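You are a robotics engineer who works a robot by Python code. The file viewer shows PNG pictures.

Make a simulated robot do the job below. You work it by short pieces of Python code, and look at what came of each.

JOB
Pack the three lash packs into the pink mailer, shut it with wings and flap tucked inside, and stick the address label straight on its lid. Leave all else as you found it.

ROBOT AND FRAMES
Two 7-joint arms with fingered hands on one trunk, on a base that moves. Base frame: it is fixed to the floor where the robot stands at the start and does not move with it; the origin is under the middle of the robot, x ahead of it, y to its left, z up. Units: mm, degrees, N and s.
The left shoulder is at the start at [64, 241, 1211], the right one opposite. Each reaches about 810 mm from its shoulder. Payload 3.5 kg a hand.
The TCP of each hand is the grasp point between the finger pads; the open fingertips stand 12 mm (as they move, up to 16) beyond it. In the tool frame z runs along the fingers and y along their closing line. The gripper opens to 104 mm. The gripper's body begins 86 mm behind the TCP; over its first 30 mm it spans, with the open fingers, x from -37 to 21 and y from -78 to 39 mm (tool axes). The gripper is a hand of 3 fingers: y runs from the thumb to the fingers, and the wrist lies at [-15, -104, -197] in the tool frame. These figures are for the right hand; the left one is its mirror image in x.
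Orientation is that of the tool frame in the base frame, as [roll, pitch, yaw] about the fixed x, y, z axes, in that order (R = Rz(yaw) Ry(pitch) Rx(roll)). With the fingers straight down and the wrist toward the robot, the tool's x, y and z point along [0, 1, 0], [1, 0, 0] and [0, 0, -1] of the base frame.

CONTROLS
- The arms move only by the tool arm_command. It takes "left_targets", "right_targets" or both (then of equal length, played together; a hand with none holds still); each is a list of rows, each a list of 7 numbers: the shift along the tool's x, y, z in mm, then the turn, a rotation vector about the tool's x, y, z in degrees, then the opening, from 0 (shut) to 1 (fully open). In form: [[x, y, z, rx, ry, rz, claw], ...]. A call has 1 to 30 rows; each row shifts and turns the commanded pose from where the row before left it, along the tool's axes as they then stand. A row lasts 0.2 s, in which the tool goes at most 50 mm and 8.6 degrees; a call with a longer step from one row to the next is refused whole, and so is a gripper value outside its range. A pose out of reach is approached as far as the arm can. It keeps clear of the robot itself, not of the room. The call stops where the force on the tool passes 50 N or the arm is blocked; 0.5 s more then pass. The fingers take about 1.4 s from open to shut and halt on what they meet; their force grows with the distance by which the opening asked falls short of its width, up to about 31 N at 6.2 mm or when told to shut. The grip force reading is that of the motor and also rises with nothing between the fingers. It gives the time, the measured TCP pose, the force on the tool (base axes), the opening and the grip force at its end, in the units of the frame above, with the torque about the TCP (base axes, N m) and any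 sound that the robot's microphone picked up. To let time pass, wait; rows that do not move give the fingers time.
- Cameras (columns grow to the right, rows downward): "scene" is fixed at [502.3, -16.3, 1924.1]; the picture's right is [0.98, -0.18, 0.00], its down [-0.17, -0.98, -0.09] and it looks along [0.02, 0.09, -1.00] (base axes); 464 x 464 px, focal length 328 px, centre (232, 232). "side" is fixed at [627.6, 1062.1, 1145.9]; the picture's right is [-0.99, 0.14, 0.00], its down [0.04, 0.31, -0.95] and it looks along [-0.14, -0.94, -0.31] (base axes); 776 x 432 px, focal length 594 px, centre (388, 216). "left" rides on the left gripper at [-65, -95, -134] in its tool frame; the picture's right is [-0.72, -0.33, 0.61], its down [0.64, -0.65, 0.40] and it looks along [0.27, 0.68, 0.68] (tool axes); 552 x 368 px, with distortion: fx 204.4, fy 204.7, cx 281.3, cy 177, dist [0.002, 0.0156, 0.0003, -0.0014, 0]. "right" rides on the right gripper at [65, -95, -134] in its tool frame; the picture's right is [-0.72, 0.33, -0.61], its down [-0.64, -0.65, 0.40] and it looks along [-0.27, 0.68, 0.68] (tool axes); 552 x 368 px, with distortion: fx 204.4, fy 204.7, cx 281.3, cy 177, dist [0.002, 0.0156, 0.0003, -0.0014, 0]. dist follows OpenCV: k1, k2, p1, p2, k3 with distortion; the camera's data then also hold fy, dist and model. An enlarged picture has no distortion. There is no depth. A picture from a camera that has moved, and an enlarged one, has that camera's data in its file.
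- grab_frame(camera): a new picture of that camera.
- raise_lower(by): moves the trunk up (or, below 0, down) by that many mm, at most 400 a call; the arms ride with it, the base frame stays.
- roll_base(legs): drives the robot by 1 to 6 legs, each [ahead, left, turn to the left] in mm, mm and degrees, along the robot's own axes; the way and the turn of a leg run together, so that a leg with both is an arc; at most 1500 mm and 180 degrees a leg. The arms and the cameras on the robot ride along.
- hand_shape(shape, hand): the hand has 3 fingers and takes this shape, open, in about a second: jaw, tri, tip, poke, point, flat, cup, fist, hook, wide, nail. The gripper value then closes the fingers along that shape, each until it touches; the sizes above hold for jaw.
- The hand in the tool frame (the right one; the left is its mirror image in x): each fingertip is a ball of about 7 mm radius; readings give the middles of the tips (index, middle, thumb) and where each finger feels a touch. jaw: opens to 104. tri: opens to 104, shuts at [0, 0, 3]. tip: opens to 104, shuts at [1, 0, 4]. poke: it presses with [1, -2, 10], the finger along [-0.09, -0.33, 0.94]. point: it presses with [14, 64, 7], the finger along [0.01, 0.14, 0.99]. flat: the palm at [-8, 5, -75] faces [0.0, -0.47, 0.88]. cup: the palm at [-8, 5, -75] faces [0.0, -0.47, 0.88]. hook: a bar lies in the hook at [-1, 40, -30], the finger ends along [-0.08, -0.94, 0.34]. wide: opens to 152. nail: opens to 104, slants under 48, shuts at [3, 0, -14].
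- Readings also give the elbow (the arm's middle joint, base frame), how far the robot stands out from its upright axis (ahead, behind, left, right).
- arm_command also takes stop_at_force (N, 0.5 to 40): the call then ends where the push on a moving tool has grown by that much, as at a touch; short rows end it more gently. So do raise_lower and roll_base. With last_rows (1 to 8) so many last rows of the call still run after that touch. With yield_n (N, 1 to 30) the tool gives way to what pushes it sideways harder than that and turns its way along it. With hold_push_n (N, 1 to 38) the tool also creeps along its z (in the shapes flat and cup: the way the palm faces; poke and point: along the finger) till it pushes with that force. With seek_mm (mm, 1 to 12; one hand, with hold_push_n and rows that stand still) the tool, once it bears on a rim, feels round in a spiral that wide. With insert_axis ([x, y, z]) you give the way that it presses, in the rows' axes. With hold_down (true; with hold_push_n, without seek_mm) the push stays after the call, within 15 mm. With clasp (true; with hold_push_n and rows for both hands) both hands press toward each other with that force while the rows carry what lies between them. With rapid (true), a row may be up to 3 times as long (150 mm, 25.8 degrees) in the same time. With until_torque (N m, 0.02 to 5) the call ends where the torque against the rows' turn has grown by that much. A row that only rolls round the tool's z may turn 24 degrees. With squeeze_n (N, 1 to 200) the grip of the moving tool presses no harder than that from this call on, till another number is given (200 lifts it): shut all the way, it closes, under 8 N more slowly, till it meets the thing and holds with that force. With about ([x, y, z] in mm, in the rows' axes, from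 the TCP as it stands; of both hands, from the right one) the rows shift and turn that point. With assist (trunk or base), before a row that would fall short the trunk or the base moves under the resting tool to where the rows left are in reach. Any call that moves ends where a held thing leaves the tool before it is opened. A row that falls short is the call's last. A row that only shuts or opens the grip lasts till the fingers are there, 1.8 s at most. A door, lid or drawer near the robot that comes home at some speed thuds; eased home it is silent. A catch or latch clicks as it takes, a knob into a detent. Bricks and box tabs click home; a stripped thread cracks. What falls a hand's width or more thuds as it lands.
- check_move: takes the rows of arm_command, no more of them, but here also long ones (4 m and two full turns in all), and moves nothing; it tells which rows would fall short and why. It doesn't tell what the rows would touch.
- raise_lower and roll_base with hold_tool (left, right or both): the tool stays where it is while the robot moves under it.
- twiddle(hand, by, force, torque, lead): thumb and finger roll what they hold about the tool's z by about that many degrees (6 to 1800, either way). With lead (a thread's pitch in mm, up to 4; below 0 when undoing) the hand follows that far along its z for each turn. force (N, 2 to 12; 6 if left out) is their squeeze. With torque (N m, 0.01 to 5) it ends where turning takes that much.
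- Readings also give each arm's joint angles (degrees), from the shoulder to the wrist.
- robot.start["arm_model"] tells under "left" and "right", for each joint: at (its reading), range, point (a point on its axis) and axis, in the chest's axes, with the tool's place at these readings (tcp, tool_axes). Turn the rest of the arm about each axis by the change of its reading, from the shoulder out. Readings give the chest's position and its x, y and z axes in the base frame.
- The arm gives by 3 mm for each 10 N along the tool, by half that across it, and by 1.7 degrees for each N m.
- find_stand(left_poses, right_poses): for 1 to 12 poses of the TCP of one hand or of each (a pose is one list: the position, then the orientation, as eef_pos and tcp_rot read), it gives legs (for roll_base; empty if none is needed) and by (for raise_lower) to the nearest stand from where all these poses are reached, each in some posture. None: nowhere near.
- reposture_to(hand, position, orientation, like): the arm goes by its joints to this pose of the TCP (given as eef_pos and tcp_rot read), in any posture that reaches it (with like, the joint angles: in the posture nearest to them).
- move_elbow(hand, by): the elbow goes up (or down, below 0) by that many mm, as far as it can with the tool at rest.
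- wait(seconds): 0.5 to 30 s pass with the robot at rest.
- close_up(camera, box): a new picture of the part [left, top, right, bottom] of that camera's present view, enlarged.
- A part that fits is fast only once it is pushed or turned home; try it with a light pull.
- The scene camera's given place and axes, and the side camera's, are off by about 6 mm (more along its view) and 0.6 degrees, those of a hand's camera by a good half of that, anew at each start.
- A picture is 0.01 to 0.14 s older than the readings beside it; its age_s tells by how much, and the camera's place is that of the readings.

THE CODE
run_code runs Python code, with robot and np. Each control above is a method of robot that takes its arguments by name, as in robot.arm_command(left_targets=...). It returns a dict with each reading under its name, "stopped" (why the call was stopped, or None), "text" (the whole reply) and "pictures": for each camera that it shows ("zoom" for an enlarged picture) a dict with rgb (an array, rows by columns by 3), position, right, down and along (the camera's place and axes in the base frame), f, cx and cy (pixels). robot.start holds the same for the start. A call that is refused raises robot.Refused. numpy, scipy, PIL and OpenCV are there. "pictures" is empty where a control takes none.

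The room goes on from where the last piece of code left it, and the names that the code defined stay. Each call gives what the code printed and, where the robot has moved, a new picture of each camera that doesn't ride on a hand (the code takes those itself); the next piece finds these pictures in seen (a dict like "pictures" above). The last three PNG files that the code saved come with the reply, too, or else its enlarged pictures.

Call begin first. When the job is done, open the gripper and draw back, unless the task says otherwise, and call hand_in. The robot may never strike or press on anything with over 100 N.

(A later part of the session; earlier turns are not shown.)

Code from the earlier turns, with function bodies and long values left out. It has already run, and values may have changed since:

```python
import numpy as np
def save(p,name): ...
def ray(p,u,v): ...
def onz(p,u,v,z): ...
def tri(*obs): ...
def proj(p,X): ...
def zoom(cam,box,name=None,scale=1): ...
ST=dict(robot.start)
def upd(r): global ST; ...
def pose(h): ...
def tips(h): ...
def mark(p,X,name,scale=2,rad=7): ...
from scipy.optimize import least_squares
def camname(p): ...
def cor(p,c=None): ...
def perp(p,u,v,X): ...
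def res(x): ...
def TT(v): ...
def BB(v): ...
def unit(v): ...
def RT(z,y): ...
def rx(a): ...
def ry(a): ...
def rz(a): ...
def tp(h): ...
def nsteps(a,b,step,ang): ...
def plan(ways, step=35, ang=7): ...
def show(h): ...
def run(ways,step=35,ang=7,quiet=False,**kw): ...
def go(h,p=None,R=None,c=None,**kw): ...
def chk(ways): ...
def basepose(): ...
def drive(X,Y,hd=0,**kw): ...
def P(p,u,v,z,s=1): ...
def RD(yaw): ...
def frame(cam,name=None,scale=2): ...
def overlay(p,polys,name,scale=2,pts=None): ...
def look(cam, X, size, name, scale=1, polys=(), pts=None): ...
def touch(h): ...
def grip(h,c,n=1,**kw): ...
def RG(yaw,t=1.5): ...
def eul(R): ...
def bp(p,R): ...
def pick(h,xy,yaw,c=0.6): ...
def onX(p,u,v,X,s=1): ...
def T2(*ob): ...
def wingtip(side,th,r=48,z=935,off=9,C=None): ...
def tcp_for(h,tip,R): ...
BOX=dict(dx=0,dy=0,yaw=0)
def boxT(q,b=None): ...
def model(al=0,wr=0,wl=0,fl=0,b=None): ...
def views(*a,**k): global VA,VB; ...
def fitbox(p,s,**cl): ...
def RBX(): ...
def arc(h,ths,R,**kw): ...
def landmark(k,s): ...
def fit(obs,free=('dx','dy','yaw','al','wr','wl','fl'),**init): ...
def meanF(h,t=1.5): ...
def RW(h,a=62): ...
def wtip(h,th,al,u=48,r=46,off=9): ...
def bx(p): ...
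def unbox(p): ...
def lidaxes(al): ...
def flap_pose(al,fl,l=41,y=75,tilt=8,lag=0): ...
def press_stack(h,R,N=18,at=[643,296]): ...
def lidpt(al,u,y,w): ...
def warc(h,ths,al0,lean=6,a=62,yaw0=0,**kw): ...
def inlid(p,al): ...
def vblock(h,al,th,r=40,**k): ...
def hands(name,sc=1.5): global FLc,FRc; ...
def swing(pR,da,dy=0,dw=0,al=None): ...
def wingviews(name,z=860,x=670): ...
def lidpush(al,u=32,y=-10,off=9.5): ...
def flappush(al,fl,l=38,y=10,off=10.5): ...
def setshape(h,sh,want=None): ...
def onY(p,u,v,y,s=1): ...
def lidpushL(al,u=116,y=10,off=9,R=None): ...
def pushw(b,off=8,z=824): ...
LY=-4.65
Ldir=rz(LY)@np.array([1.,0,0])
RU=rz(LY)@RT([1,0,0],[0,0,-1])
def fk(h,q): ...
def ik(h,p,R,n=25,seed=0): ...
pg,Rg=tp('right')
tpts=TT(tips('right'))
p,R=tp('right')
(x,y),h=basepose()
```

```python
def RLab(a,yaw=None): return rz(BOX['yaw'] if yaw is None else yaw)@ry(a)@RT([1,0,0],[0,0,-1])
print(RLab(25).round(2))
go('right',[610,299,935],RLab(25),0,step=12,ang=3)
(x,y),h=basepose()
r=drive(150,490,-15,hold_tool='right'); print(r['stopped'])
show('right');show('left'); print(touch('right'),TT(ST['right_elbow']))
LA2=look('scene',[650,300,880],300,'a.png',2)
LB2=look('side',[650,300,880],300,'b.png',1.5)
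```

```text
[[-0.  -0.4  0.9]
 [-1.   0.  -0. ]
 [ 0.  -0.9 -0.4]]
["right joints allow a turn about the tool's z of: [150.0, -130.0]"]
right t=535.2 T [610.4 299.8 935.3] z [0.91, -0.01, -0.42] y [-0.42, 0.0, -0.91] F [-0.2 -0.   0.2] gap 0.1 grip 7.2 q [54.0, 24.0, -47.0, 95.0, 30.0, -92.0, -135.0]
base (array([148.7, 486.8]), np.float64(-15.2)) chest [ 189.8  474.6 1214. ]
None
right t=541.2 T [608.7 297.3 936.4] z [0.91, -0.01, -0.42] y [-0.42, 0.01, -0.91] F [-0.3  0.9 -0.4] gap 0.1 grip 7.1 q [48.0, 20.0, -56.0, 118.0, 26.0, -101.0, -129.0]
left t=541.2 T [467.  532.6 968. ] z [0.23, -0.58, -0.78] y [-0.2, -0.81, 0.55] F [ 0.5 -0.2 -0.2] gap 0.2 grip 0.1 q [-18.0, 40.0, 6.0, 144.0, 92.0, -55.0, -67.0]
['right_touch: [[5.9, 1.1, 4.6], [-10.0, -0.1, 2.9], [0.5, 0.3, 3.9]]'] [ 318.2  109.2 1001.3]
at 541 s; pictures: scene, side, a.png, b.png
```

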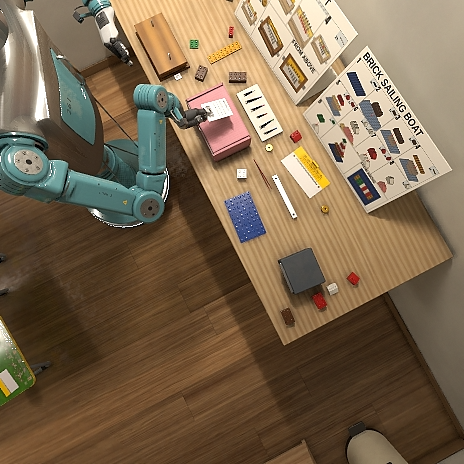

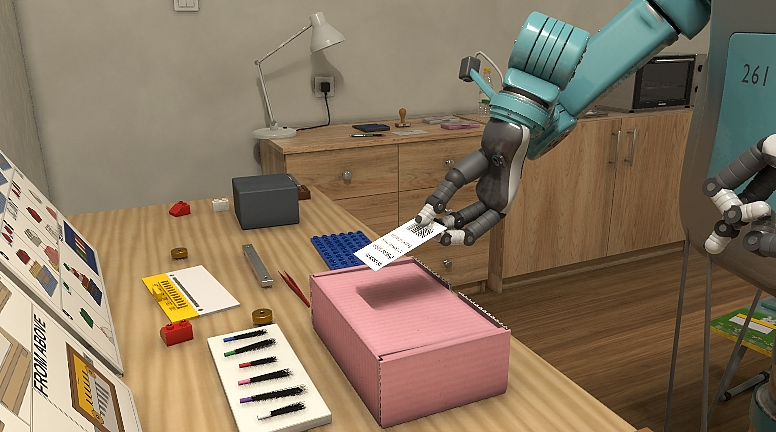

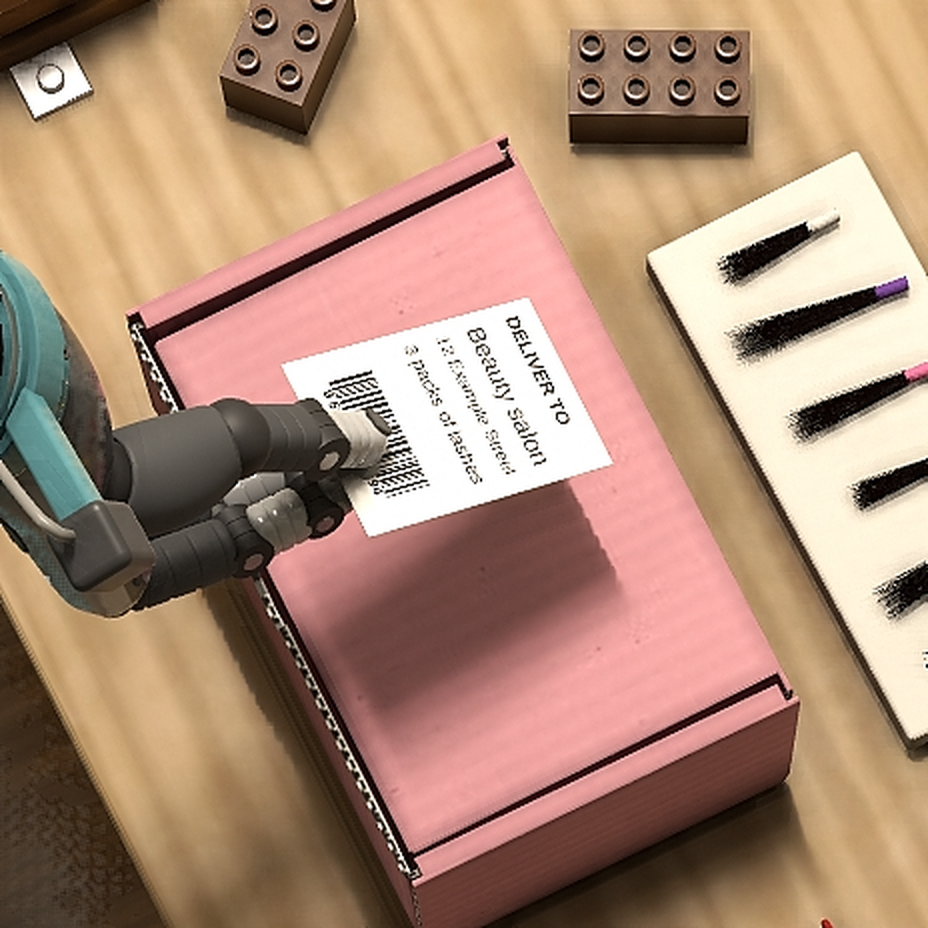

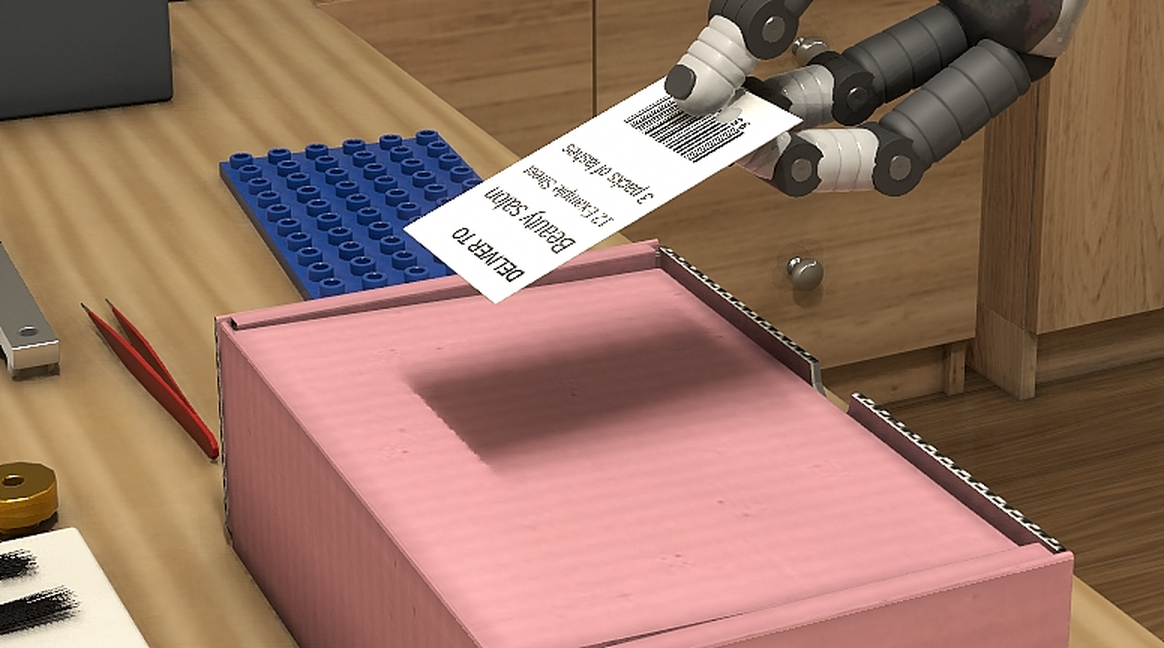

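```python
Lc={}
for k,(a,b) in {'NL':((282,364),(802,120)),'FR':((612,463),(404,229)),'FL':((528,297),(497,303))}.items():
    X,e=T2((LA2,*a,2),(LB2,*b,1.5)); Lc[k]=X; print(k,X,e)
p,R=tp('right')
for k in Lc: print(k,R.T@(Lc[k]-p))
e=Lc['FL']-Lc['FR']; l=Lc['FL']-Lc['NL']
print('far edge',e,np.degrees(np.arctan2(-e[0],e[1])),'long',l,np.degrees(np.arctan2(l[1],l[0])),np.degrees(np.arcsin(l[2]/np.linalg.norm(l))))
print('lid spot',T2((LA2,484,569,2),(LB2,573,387,1.5)),T2((LA2,401,311,2),(LB2,677,557,1.5)),T2((LA2,599,649,2),(LB2,388,370,1.5)))
print('lidFR',T2((LA2,413,857,2),(LB2,662,269,1.5)),'lidBR',T2((LA2,777,675,2),(LB2,237,329,1.5)))
for n,uv,z in (('FL',(156,345),847),('FR',(413,857),847),('BL',(515,165),853),('BR',(777,675),853),('rimFL',(127,317),852.5),('rimBL',(505,136),852.5),('rimBR',(799,699),852.5),('rimFR',(411,884),852.5)): print(n,P(LA2,*uv,z,2))
```

```text
NL [604.3 329.2 938.8] [0.1, 0.1]
FR [687.6 270.4 902.6] [0.0, 0.0]
FL [687.7 330.4 905.1] [0.4, 0.4]
NL [-31.9  -0.1  -5.4]
FR [25.8 -3.  86.1]
FL [-34.2  -5.   84.4]
far edge [ 0.2 60.   2.5] -0.15475608607793648 long [ 83.4   1.2 -33.7] 0.8103629929851939 -21.96690662185694
lid spot (array([643.5, 278.4, 852.6]), [0.4, 0.4]) (array([659.5, 371.2, 851.2]), [0.1, 0.1]) (array([673. , 236.6, 845.9]), [6.9, 6.9])
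lidFR (array([578.9, 203.3, 847.8]), [0.8, 0.8]) lidBR (array([713.3, 202.2, 852.2]), [0.3, 0.3])
FL [582. 400. 847.]
FR [579.7 203.2 847. ]
BL [716.1 398.5 853. ]
BR [713.5 201.8 853. ]
rimFL [577.1 410.2 852.5]
rimBL [717.8 409.4 852.5]
rimBR [716.3 191.4 852.5]
rimFR [574.5 193.5 852.5]
at 541 s; pictures: none, as the robot has not moved
```

```python
def labframe(Lc):
    ex=unit(Lc['FL']-Lc['NL']); ey=Lc['FL']-Lc['FR']; ey=unit(ey-ex*(ex@ey)); return (Lc['FL']+Lc['FR'])/2,np.stack([ex,ey,np.cross(ex,ey)],1)
fm,RLb=labframe(Lc); p,R=tp('right'); fm_t=R.T@(fm-p); RLb_t=R.T@RLb
LIDYAW=-0.75; FAR=np.array([692.8,300.3,852.3])
def labpose(tilt,dz=0):
    R=rz(LIDYAW)@ry(tilt)@RLb_t.T; return FAR+[0,0,dz]-R@fm_t,R
pp,Rp=labpose(27); print(pp,Rp.round(2))
Rlast=rz(LIDYAW)@ry(42)@RT([1,0,0],[0,0,-1])
c=chk({'right':[(*labpose(27,20),0),(pp,Rp,0),([600,299,872],Rlast,0)]})
for X,Q in ((pp,Rp),(np.array([600,299,872]),Rlast)):
    for q in ik('right',X,Q,6): print(q.round(0).tolist(),fk('right',q)[2].round(0))
```

```text
[617.  299.3 891.7] [[-0.  -0.5  0.9]
 [-1.  -0.  -0. ]
 [ 0.  -0.9 -0.5]]
every row is in reach
right fingertips at the last pose, as now bent (base frame): [[491.0, 451.0, 864.0], [487.0, 468.0, 864.0], [497.0, 459.0, 874.0]]
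[94.0, 20.0, -113.0, 108.0, -125.0, 67.0, 85.0] [ 406.   84. 1187.]
[33.0, 6.0, -42.0, 108.0, 9.0, -105.0, -149.0] [292. 187. 951.]
[52.0, 19.0, -64.0, 108.0, -150.0, 97.0, 54.0] [ 335.  109. 1012.]
[87.0, 23.0, -103.0, 103.0, -114.0, 72.0, 72.0] [ 397.   76. 1154.]
[37.0, 6.0, -41.0, 103.0, 20.0, -112.0, -148.0] [308. 183. 961.]
[58.0, 20.0, -67.0, 103.0, -134.0, 97.0, 55.0] [ 350.  100. 1035.]
at 541 s; pictures: scene, side
```

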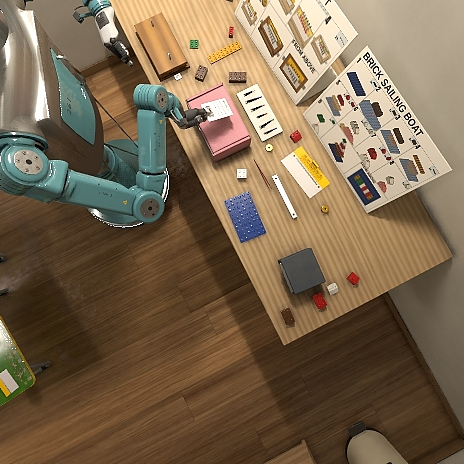

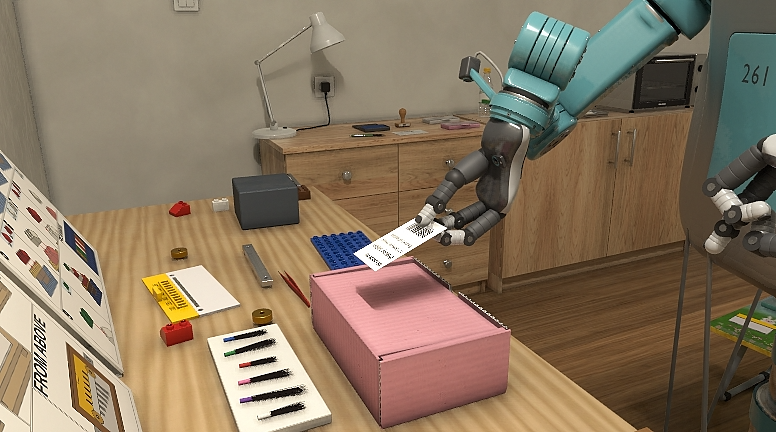

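```python
RLp=ry(-6)@RW('left',35)
pl,Rl=tp('left')
ways={'left':[([600,480,975],Rl,0),([690,370,915],RLp,0)]}
c=chk({'left':ways['left']+[([686,302,868],RLp,0)]})
run(ways,step=25)
run({'right':[(*labpose(27,25),0),(*labpose(27,6),0)]},step=5,ang=2)
print(touch('right'))
LA2=look('scene',[650,300,870],240,'a.png',2)
LB2=look('side',[650,300,870],260,'b.png',1.5)
```

```text
every row is in reach
left fingertips at the last pose, as now bent (base frame): [[570.0, 484.0, 865.0], [568.0, 517.0, 905.0], [555.0, 509.0, 899.0]]
["left joints allow a turn about the tool's z of: [130.0, -80.0]"]
left t=544.4 T [689.6 371.6 913.7] z [0.09, -0.58, -0.81] y [-0.06, -0.82, 0.57] F [-0.9  0.1  0.7] gap 0.2 grip 0.1 q [39.0, 16.0, -25.0, 80.0, 87.0, -60.0, -68.0]
["right joints allow a turn about the tool's z of: [140.0, -120.0]"]
right t=546.7 T [618.1 299.3 898.5] z [0.87, -0.04, -0.5] y [-0.5, -0.03, -0.87] F [0.3 0.4 0.6] gap 0.1 grip 7.1 q [48.0, 17.0, -59.0, 109.0, 27.0, -100.0, -131.0]
['right_touch: [[7.5, 0.3, 3.9], [-11.0, 0.2, 2.6], [0.3, -0.7, 3.3]]']
at 547 s; pictures: scene, side, a.png, b.png
```

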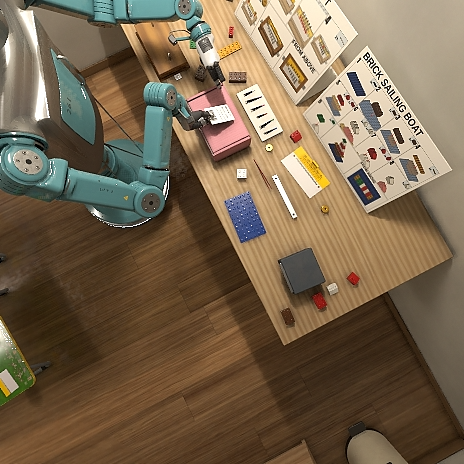

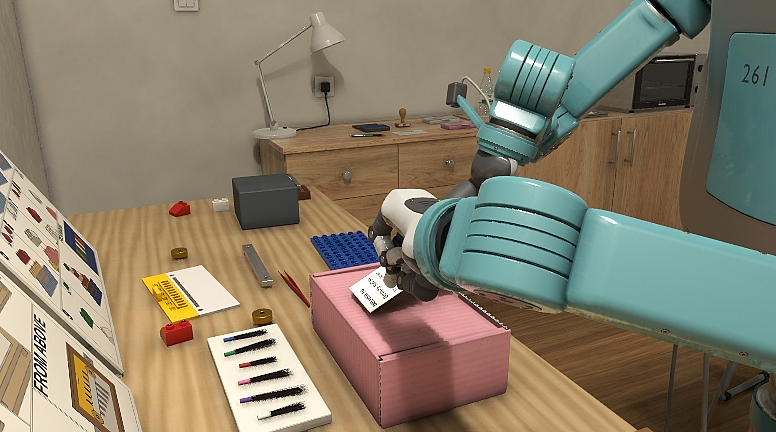

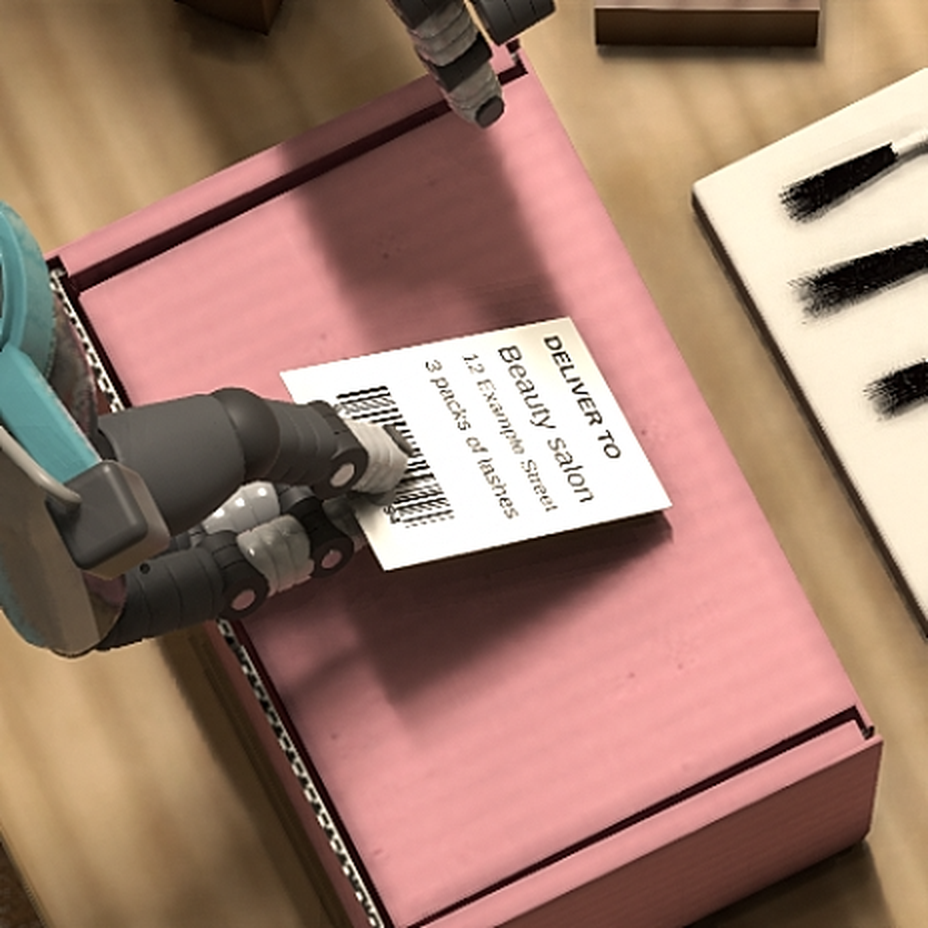

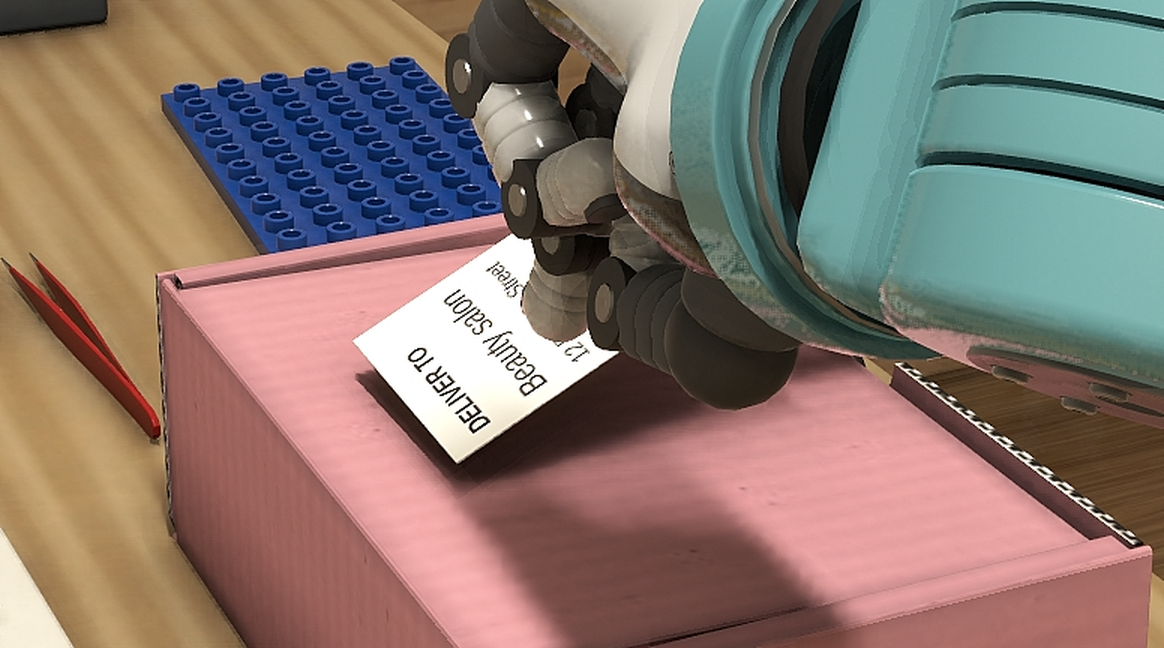

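```python
fr,e1=T2((LA2,673,507,2),(LB2,353,341,1.5)); fl_,e2=T2((LA2,568,317,2),(LB2,457,464,1.5))
print(fr,e1,fl_,e2); e=fl_-fr; print('yaw',np.degrees(np.arctan2(-e[0],e[1])),'dz',e[2])
```

```text
[693.7 269.2 862. ] [0.2, 0.2] [693.5 329.7 859. ] [0.0, 0.0]
yaw 0.2429393973068528 dz -3.002894351310374
at 547 s; pictures: none, as the robot has not moved
```

```python
LK={'NL':[-90.4,30,0],'NR':[-90.4,-30,0],'FR':[0,-30,0],'FL':[0,30,0]}
def fitlab(obs,tilt=27):
    def pose(x): return x[:3],rz(x[3])@ry(x[4])@rx(x[5])
    def f(x):
        o,R=pose(x); r=[]
        for p,sc,cl in obs:
            for k,uv in cl.items(): r+=list(perp(cor(p),uv[0]/sc,uv[1]/sc,BB(o+R@LK[k])))
        return np.array(r)
    r=least_squares(f,[*FAR,0,tilt,0]); print('far mid',r.x[:3],'yaw,tilt,roll',r.x[3:],'res',np.linalg.norm(r.fun.reshape(-1,3),axis=1)); return pose(r.x)
fm,RLb=fitlab([(LA2,2,{'NL':(279,372),'NR':(385,571),'FR':(673,507),'FL':(568,317)}),(LB2,1.5,{'FR':(353,341),'FL':(457,464)})])
p,R=tp('right'); fm_t=R.T@(fm-p); RLb_t=R.T@RLb
run({'right':[(*labpose(27,6),0),(*labpose(27,2.5),0)]},step=1.5,ang=1)
LA2=look('scene',[650,300,870],240,'a.png',2)
LB2=look('side',[680,300,860],240,'b.png',1.5)
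```

```text
far mid [693.6 299.4 860.5] yaw,tilt,roll [-1.1 26.9 -3. ] res [0.3 0.2 0.4 0.2 0.2 0.3]
["right joints allow a turn about the tool's z of: [140.0, -130.0]"]
right t=548.1 T [617.6 298.5 892.5] z [0.86, -0.03, -0.5] y [-0.5, 0.02, -0.87] F [ 0.2  0.3 -0.2] gap 0.1 grip 7.0 q [47.0, 18.0, -57.0, 109.0, 27.0, -98.0, -130.0]
at 548 s; pictures: scene, side, a.png, b.png
```

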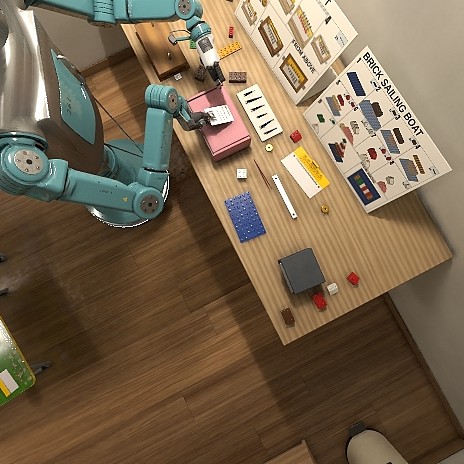

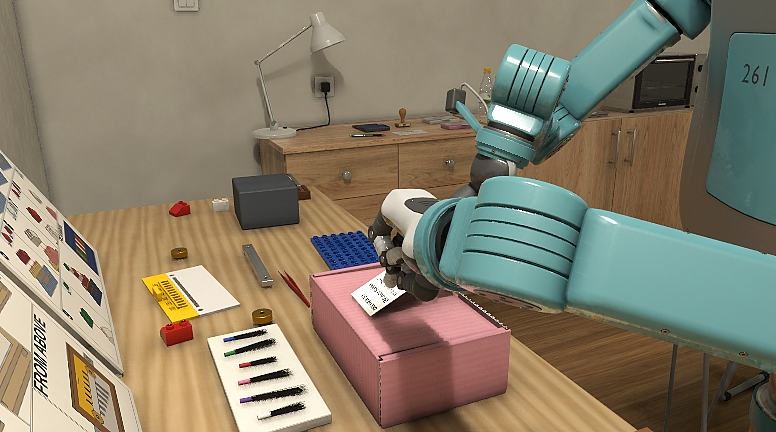

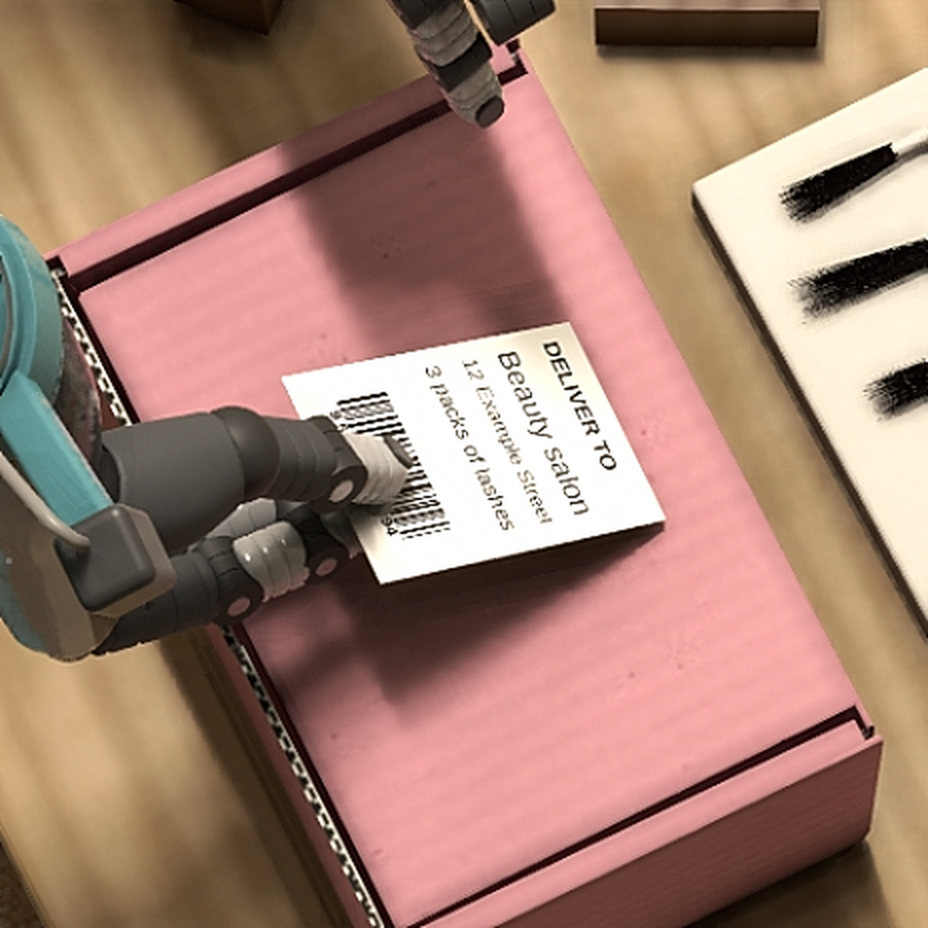

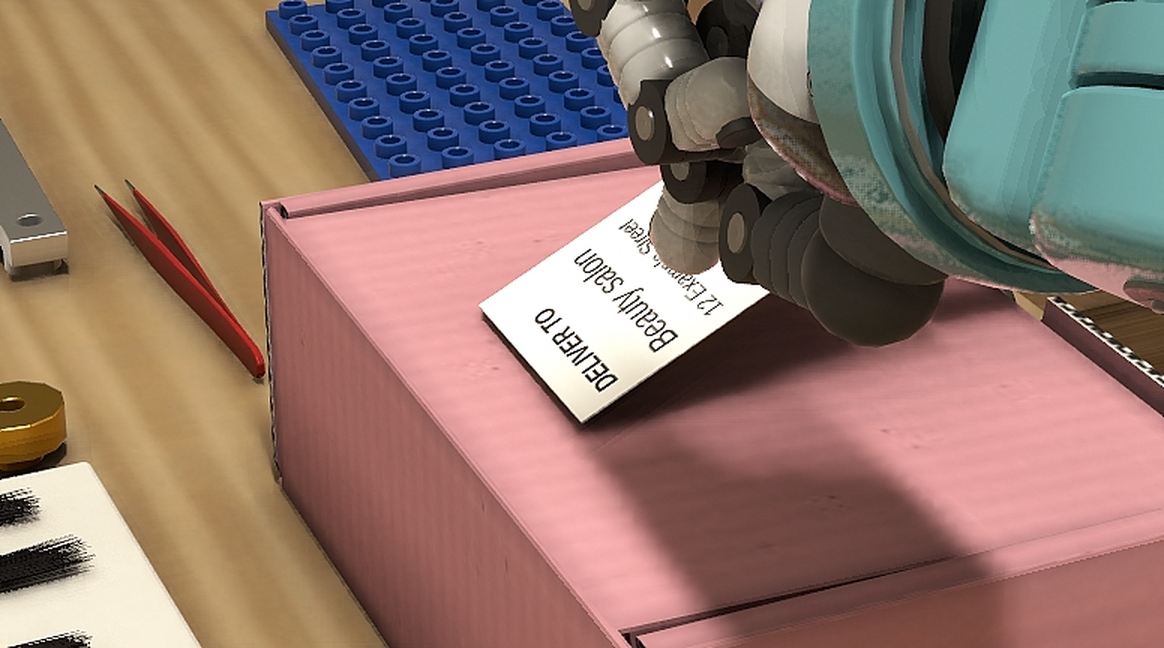

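```python
fm,RLb=fitlab([(LA2,2,{'NL':(282,376),'NR':(381,584),'FR':(664,521),'FL':(568,322)}),(LB2,1.5,{'FR':(479,305),'FL':(582,422)})])
p,R=tp('right'); fm_t=R.T@(fm-p); RLb_t=R.T@RLb
run({'right':[(*labpose(27,2),0),(*labpose(27,-0.5),0)]},step=1,ang=0.5)
print(touch('right'))
Rl27=rz(LIDYAW)@ry(27)
def pinL(s=7,off=7.5,tilt=27): 
    Rl=rz(LIDYAW)@ry(tilt); return tcp_for('left',FAR+Rl@[-s,0,off],RLp)
print(pinL())
run({'left':[(pinL()+[0,15,35],RLp,0),(pinL()+[0,0,10],RLp,0)]},step=12)
print(TT(tips('left')))
LA2=look('scene',[650,300,870],240,'a.png',2,pts=TT(tips('left'))[:1])
LB2=look('side',[680,300,860],240,'b.png',1.5,pts=TT(tips('left'))[:1])
```

```text
far mid [692.6 299.9 855. ] yaw,tilt,roll [-1.  27.5  1.3] res [0.2 0.2 0.1 0.2 0.2 0.3]
["right joints allow a turn about the tool's z of: [150.0, -120.0]"]
right t=549.7 T [616.5 300.2 890. ] z [0.87, -0.03, -0.49] y [-0.49, 0.0, -0.87] F [-0.2  0.5 -1.1] gap 0.1 grip 6.9 q [46.0, 18.0, -58.0, 109.0, 26.0, -97.0, -130.0]
['right_touch: [[6.9, 0.1, 4.4], [-10.1, -0.9, 2.5], [0.8, -1.4, 3.4]]']
[691.3 302.7 865. ]
["left joints allow a turn about the tool's z of: [40.0, -60.0]"]
left t=551.7 T [691.3 303.2 874.8] z [0.08, -0.57, -0.82] y [-0.06, -0.82, 0.57] F [ 1.3 -0.8  0.1] gap 0.2 grip 0.1 q [44.0, 6.0, -30.0, 63.0, 86.0, -54.0, -77.0]
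[[690.1 301.1 871.9]
 [697.1 333.5 911.3]
 [681.9 329.3 905.7]]
at 552 s; pictures: scene, side, a.png, b.png
```

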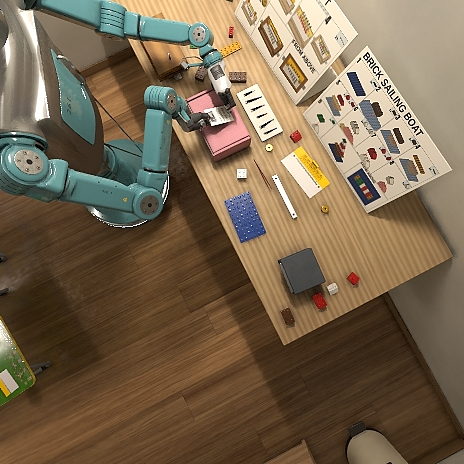

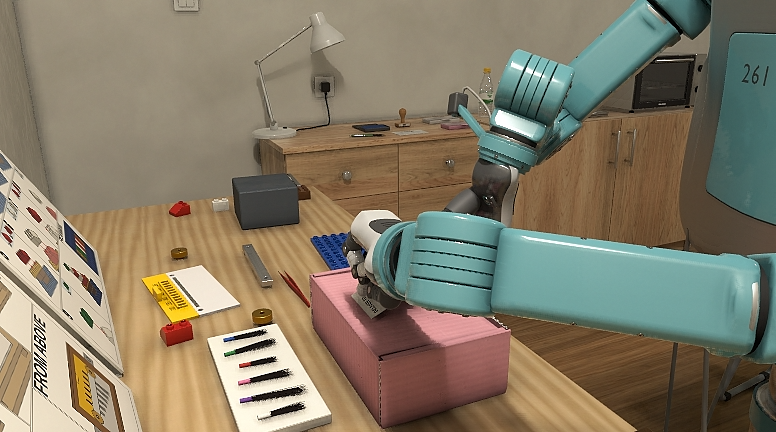

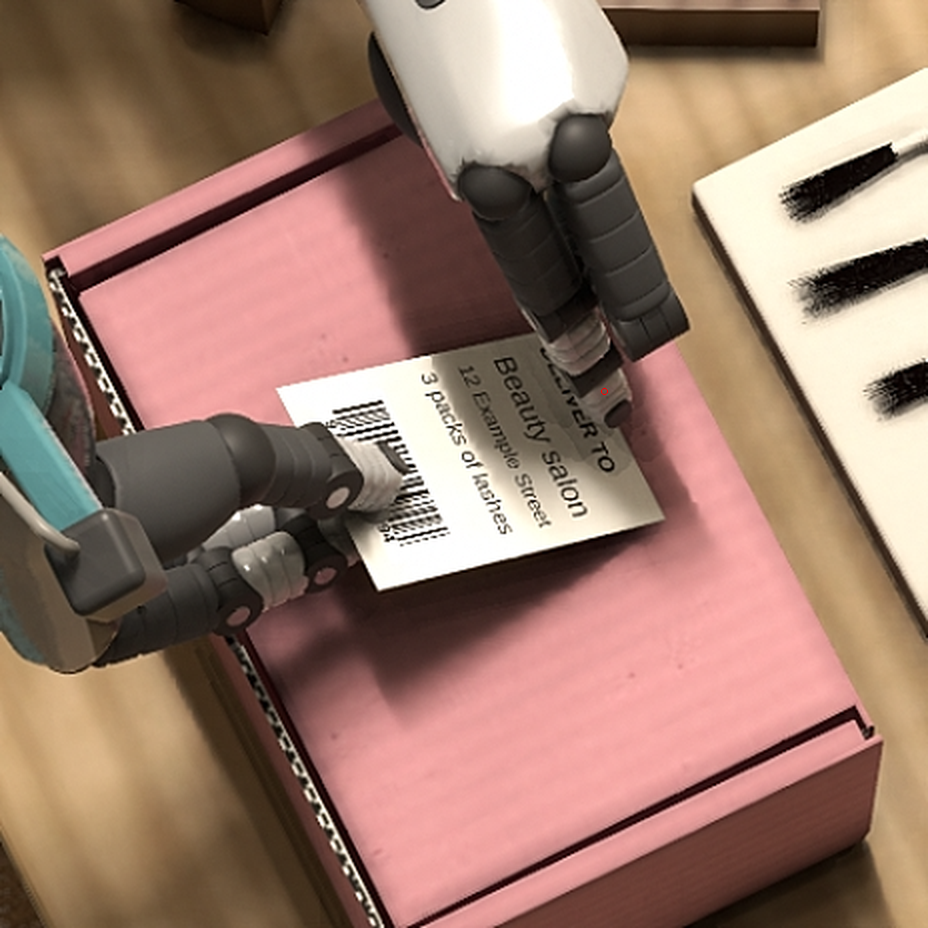

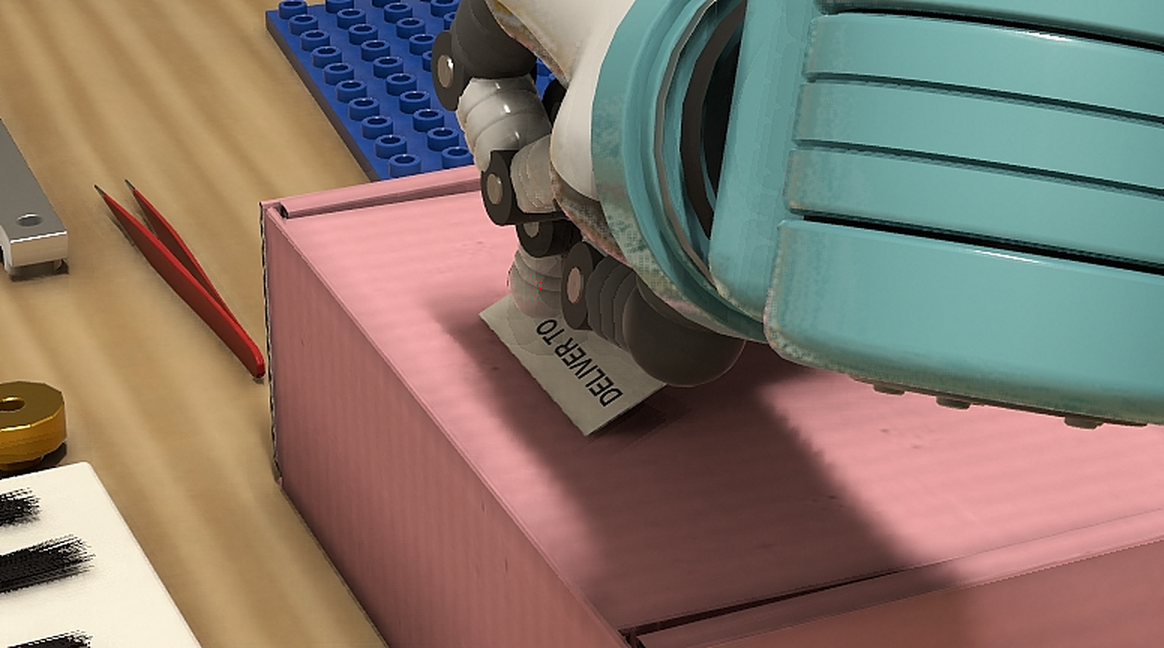

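```python
pt=pinL(10.5)
go('left',pt+[0,0,4],RLp,0,step=2,quiet=True)
print(meanF('left',0.8),touch('left'),tp('left')[0])
for dz in (2,1,0,-1,-2,-3):
    r=go('left',pt+[0,0,dz],RLp,0,step=1,quiet=True)
    F=meanF('left',0.5); print(dz,tp('left')[0],F,touch('left'))
    if touch('left'): break
r=upd(robot.arm_command(left_targets=[[0,0,0,0,0,0,0]]*5,hold_push_n=2,hold_down=True)); print(r['text'])
show('left'); show('right'); print(touch('left'),touch('right'))
LA2=look('scene',[650,300,870],240,'a.png',2,pts=TT(tips('left'))[:1])
LB2=look('side',[680,300,860],240,'b.png',1.5,pts=TT(tips('left'))[:1])
```

```text
["left joints allow a turn about the tool's z of: [50.0, -60.0]"]
[-0.3  0.1 -0.3] [] [687.4 301.9 870.9]
["left joints allow a turn about the tool's z of: [50.0, -60.0]"]
2 [688.1 302.4 868.8] [-0.4  0.2 -0.5] []
["left joints allow a turn about the tool's z of: [50.0, -60.0]"]
1 [688.4 303.7 868.7] [ 0.8  0.2 -0.7] []
["left joints allow a turn about the tool's z of: [40.0, -60.0]"]
0 [687.8 302.7 865. ] [-0.6 -0.1  0.5] []
["left joints allow a turn about the tool's z of: [40.0, -60.0]"]
-1 [687.8 302.8 865. ] [-0.2 -0.4 -0.3] []
["left joints allow a turn about the tool's z of: [40.0, -60.0]"]
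-2 [690.4 301.1 865.7] [ 0.6 -0.1 -0.5] []
["left joints allow a turn about the tool's z of: [40.0, -60.0]"]
-3 [689.2 303.  865.1] [ 1.6 -0.6  4.4] ['left_touch: [[-4.8, 1.0, 10.2], -, -]']
time: 562.3
left_eef_pos: [574.3, 486.0, 865.5]
left_tcp_rot: [145.2, -6.0, 16.6]
left_wrist_force: [3.0, -0.5, 2.8]
left_mean force: [2.01, -0.48, 3.1]
left_still pressing with: 2
left_wrist_torque: [0.02, -0.02, 0.01]
left_finger_gap: 0.2
left_grip_force: 0.1
left_shape: poke
left_fingertips: [[-2.6, 0.4, 2.6], [9.2, -4.4, -46.7], [-6.5, -3.3, -40.9]]
left_touch: [[-4.6, -0.7, 6.7], -, -]
left_joint angles: [42.8, 5.8, -30.0, 62.6, 86.5, -53.0, -78.7]
left_elbow: [256.7, 770.6, 980.8]
right_eef_pos: [505.6, 462.7, 890.1]
right_tcp_rot: [-119.5, -0.7, -75.0]
right_wrist_force: [-0.9, -0.3, 0.4]
right_mean force: [-0.99, -0.36, 0.15]
right_wrist_torque: [0.03, -0.01, 0.02]
right_finger_gap: 0.1
right_grip_force: 6.9
right_shape: jaw
right_fingertips: [[5.7, 5.3, 4.4], [-10.7, 4.6, 3.0], [0.8, -5.6, 3.2]]
right_touch: [[7.1, 0.2, 4.3], [-10.0, 0.0, 2.7], [0.5, -0.2, 2.6]]
right_joint angles: [46.5, 18.1, -58.5, 109.2, 26.1, -97.3, -130.1]
right_elbow: [276.6, 207.5, 994.5]
left joints allow a turn about the tool's z of: [40.0, -60.0]
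trunk travel left (down, up): [-308.0, 446.0]
robot x, y, heading: [4.4, 509.0, 1.3]
stands out: [590.0, 240.0, 327.0, 377.0]
chest position: [47.5, 509.1, 1214.1]
chest axes: [[0.9924, 0.0243, -0.1205], [-0.0245, 0.9997, 0.0], [0.1205, 0.0029, 0.9927]]
left t=562.3 T [688.7 302.9 865.5] z [0.09, -0.57, -0.82] y [-0.06, -0.82, 0.57] F [ 2.7 -1.3  2.8] gap 0.2 grip 0.1 q [43.0, 6.0, -30.0, 63.0, 86.0, -53.0, -79.0]
right t=562.3 T [616.2 300.  890.1] z [0.87, -0.03, -0.49] y [-0.49, 0.0, -0.87] F [-0.9 -0.   0.4] gap 0.1 grip 6.9 q [46.0, 18.0, -58.0, 109.0, 26.0, -97.0, -130.0]
['left_touch: [[-4.6, -0.7, 6.7], -, -]'] ['right_touch: [[7.1, 0.2, 4.3], [-10.0, 0.0, 2.7], [0.5, -0.2, 2.6]]']
at 562 s; pictures: scene, side, a.png, b.png
```

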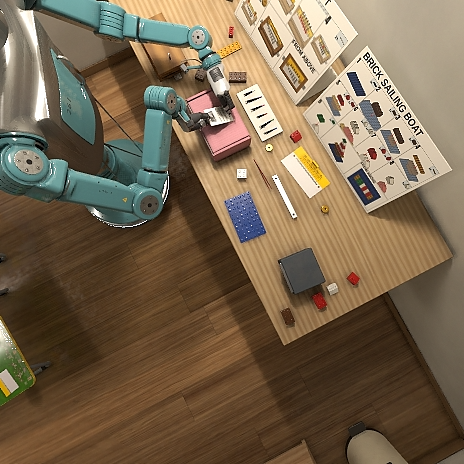

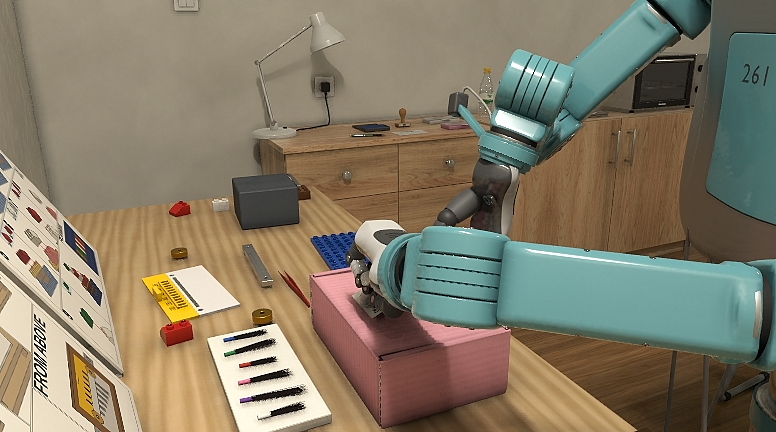

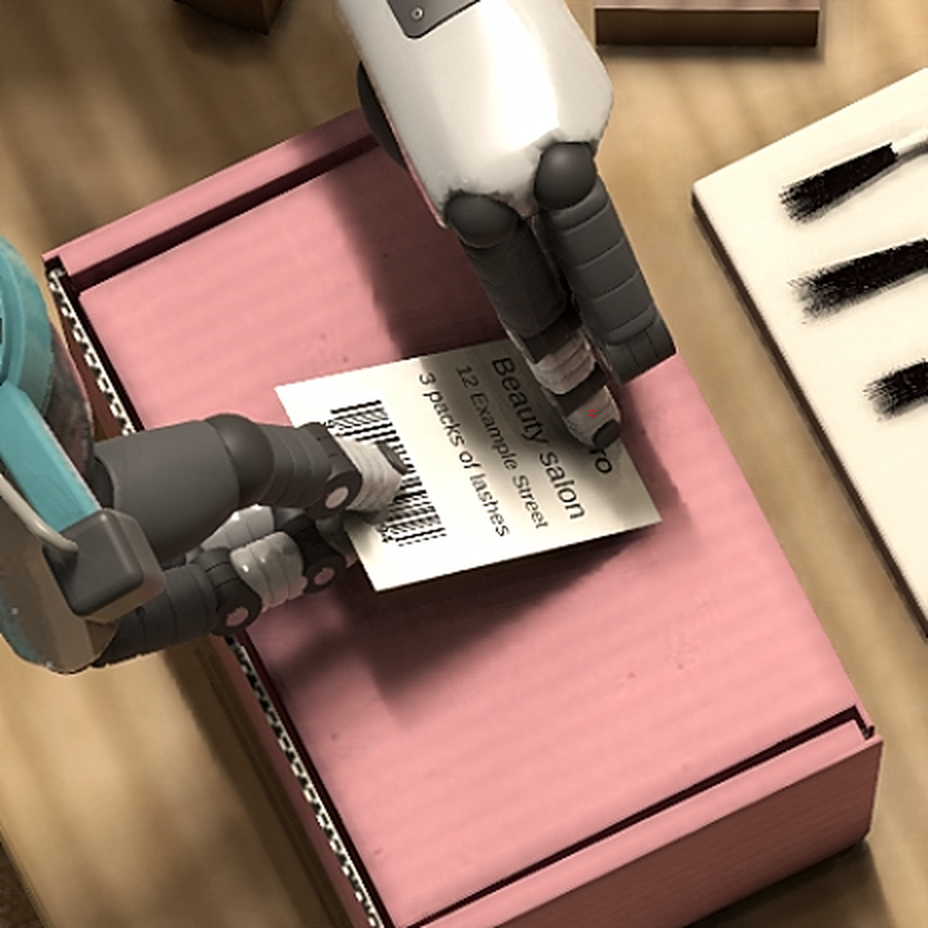

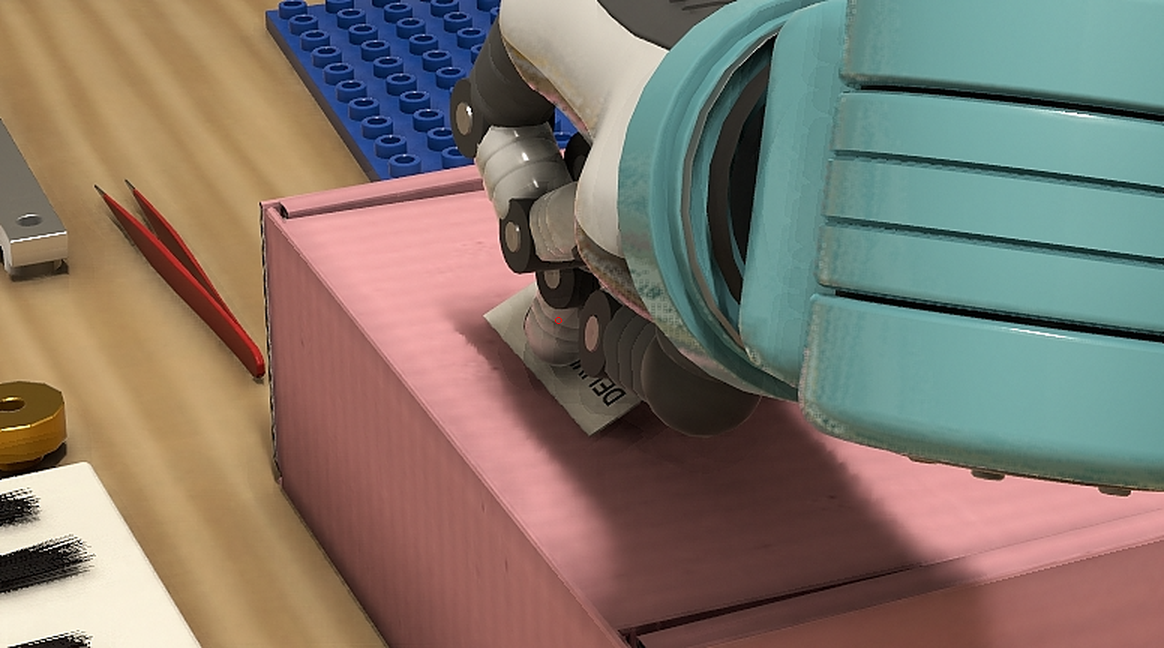

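```python
grip('right',0.11,2)
p,R=tp('right'); ft=np.array(ST['right_fingertips']); Bt=(ft[0]+ft[1])/2; B0=p+R@Bt; print('B',B0, TT(ST['left_wrist_force']),tp('left')[0])
R42=rz(LIDYAW)@ry(12.5)@rz(-LIDYAW)@R
def atB(B,R): return np.array(B)-R@Bt
r=run({'right':[(atB([610,B0[1],869],R42),R42,0.11)]},step=1,ang=1,stop_at_force=3)
print(touch('right'),touch('left'),TT(ST['left_wrist_force']),tp('left')[0],TT(tips('right')))
LA2=look('scene',[650,300,870],240,'a.png',2)
hands('h.png')
```

```text
right t=563.7 T [616.6 300.  890.1] z [0.87, -0.03, -0.49] y [-0.49, 0.0, -0.87] F [ 0.2 -0.3 -0.4] gap 9.0 grip 0.1 q [46.0, 18.0, -58.0, 109.0, 26.0, -97.0, -130.0]
[[6.7, 12.8, 4.1], [-10.5, 13.3, 4.0], [0.1, -13.0, 3.2]] []
B [613.8 301.8 876.7] [ 1.1 -0.9  2.3] [688.4 304.1 864.4]
["right joints allow a turn about the tool's z of: [120.0, -130.0]"]
right t=566.8 T [615.9 298.5 879.3] z [0.74, -0.03, -0.67] y [-0.67, -0.0, -0.74] F [-1.1 -1.7 -0.6] gap 9.0 grip 0.0 q [51.0, 14.0, -56.0, 99.0, 37.0, -105.0, -134.0]
[] ['left_touch: [[-4.8, -3.2, 7.3], -, -]'] [ 0.5 -0.5  1.2] [688.3 304.1 864.2] [[610.2 291.6 867.2]
 [609.9 310.  867.4]
 [627.  298.3 886.8]]
at 567 s; pictures: scene, side, a.png, h.png
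```

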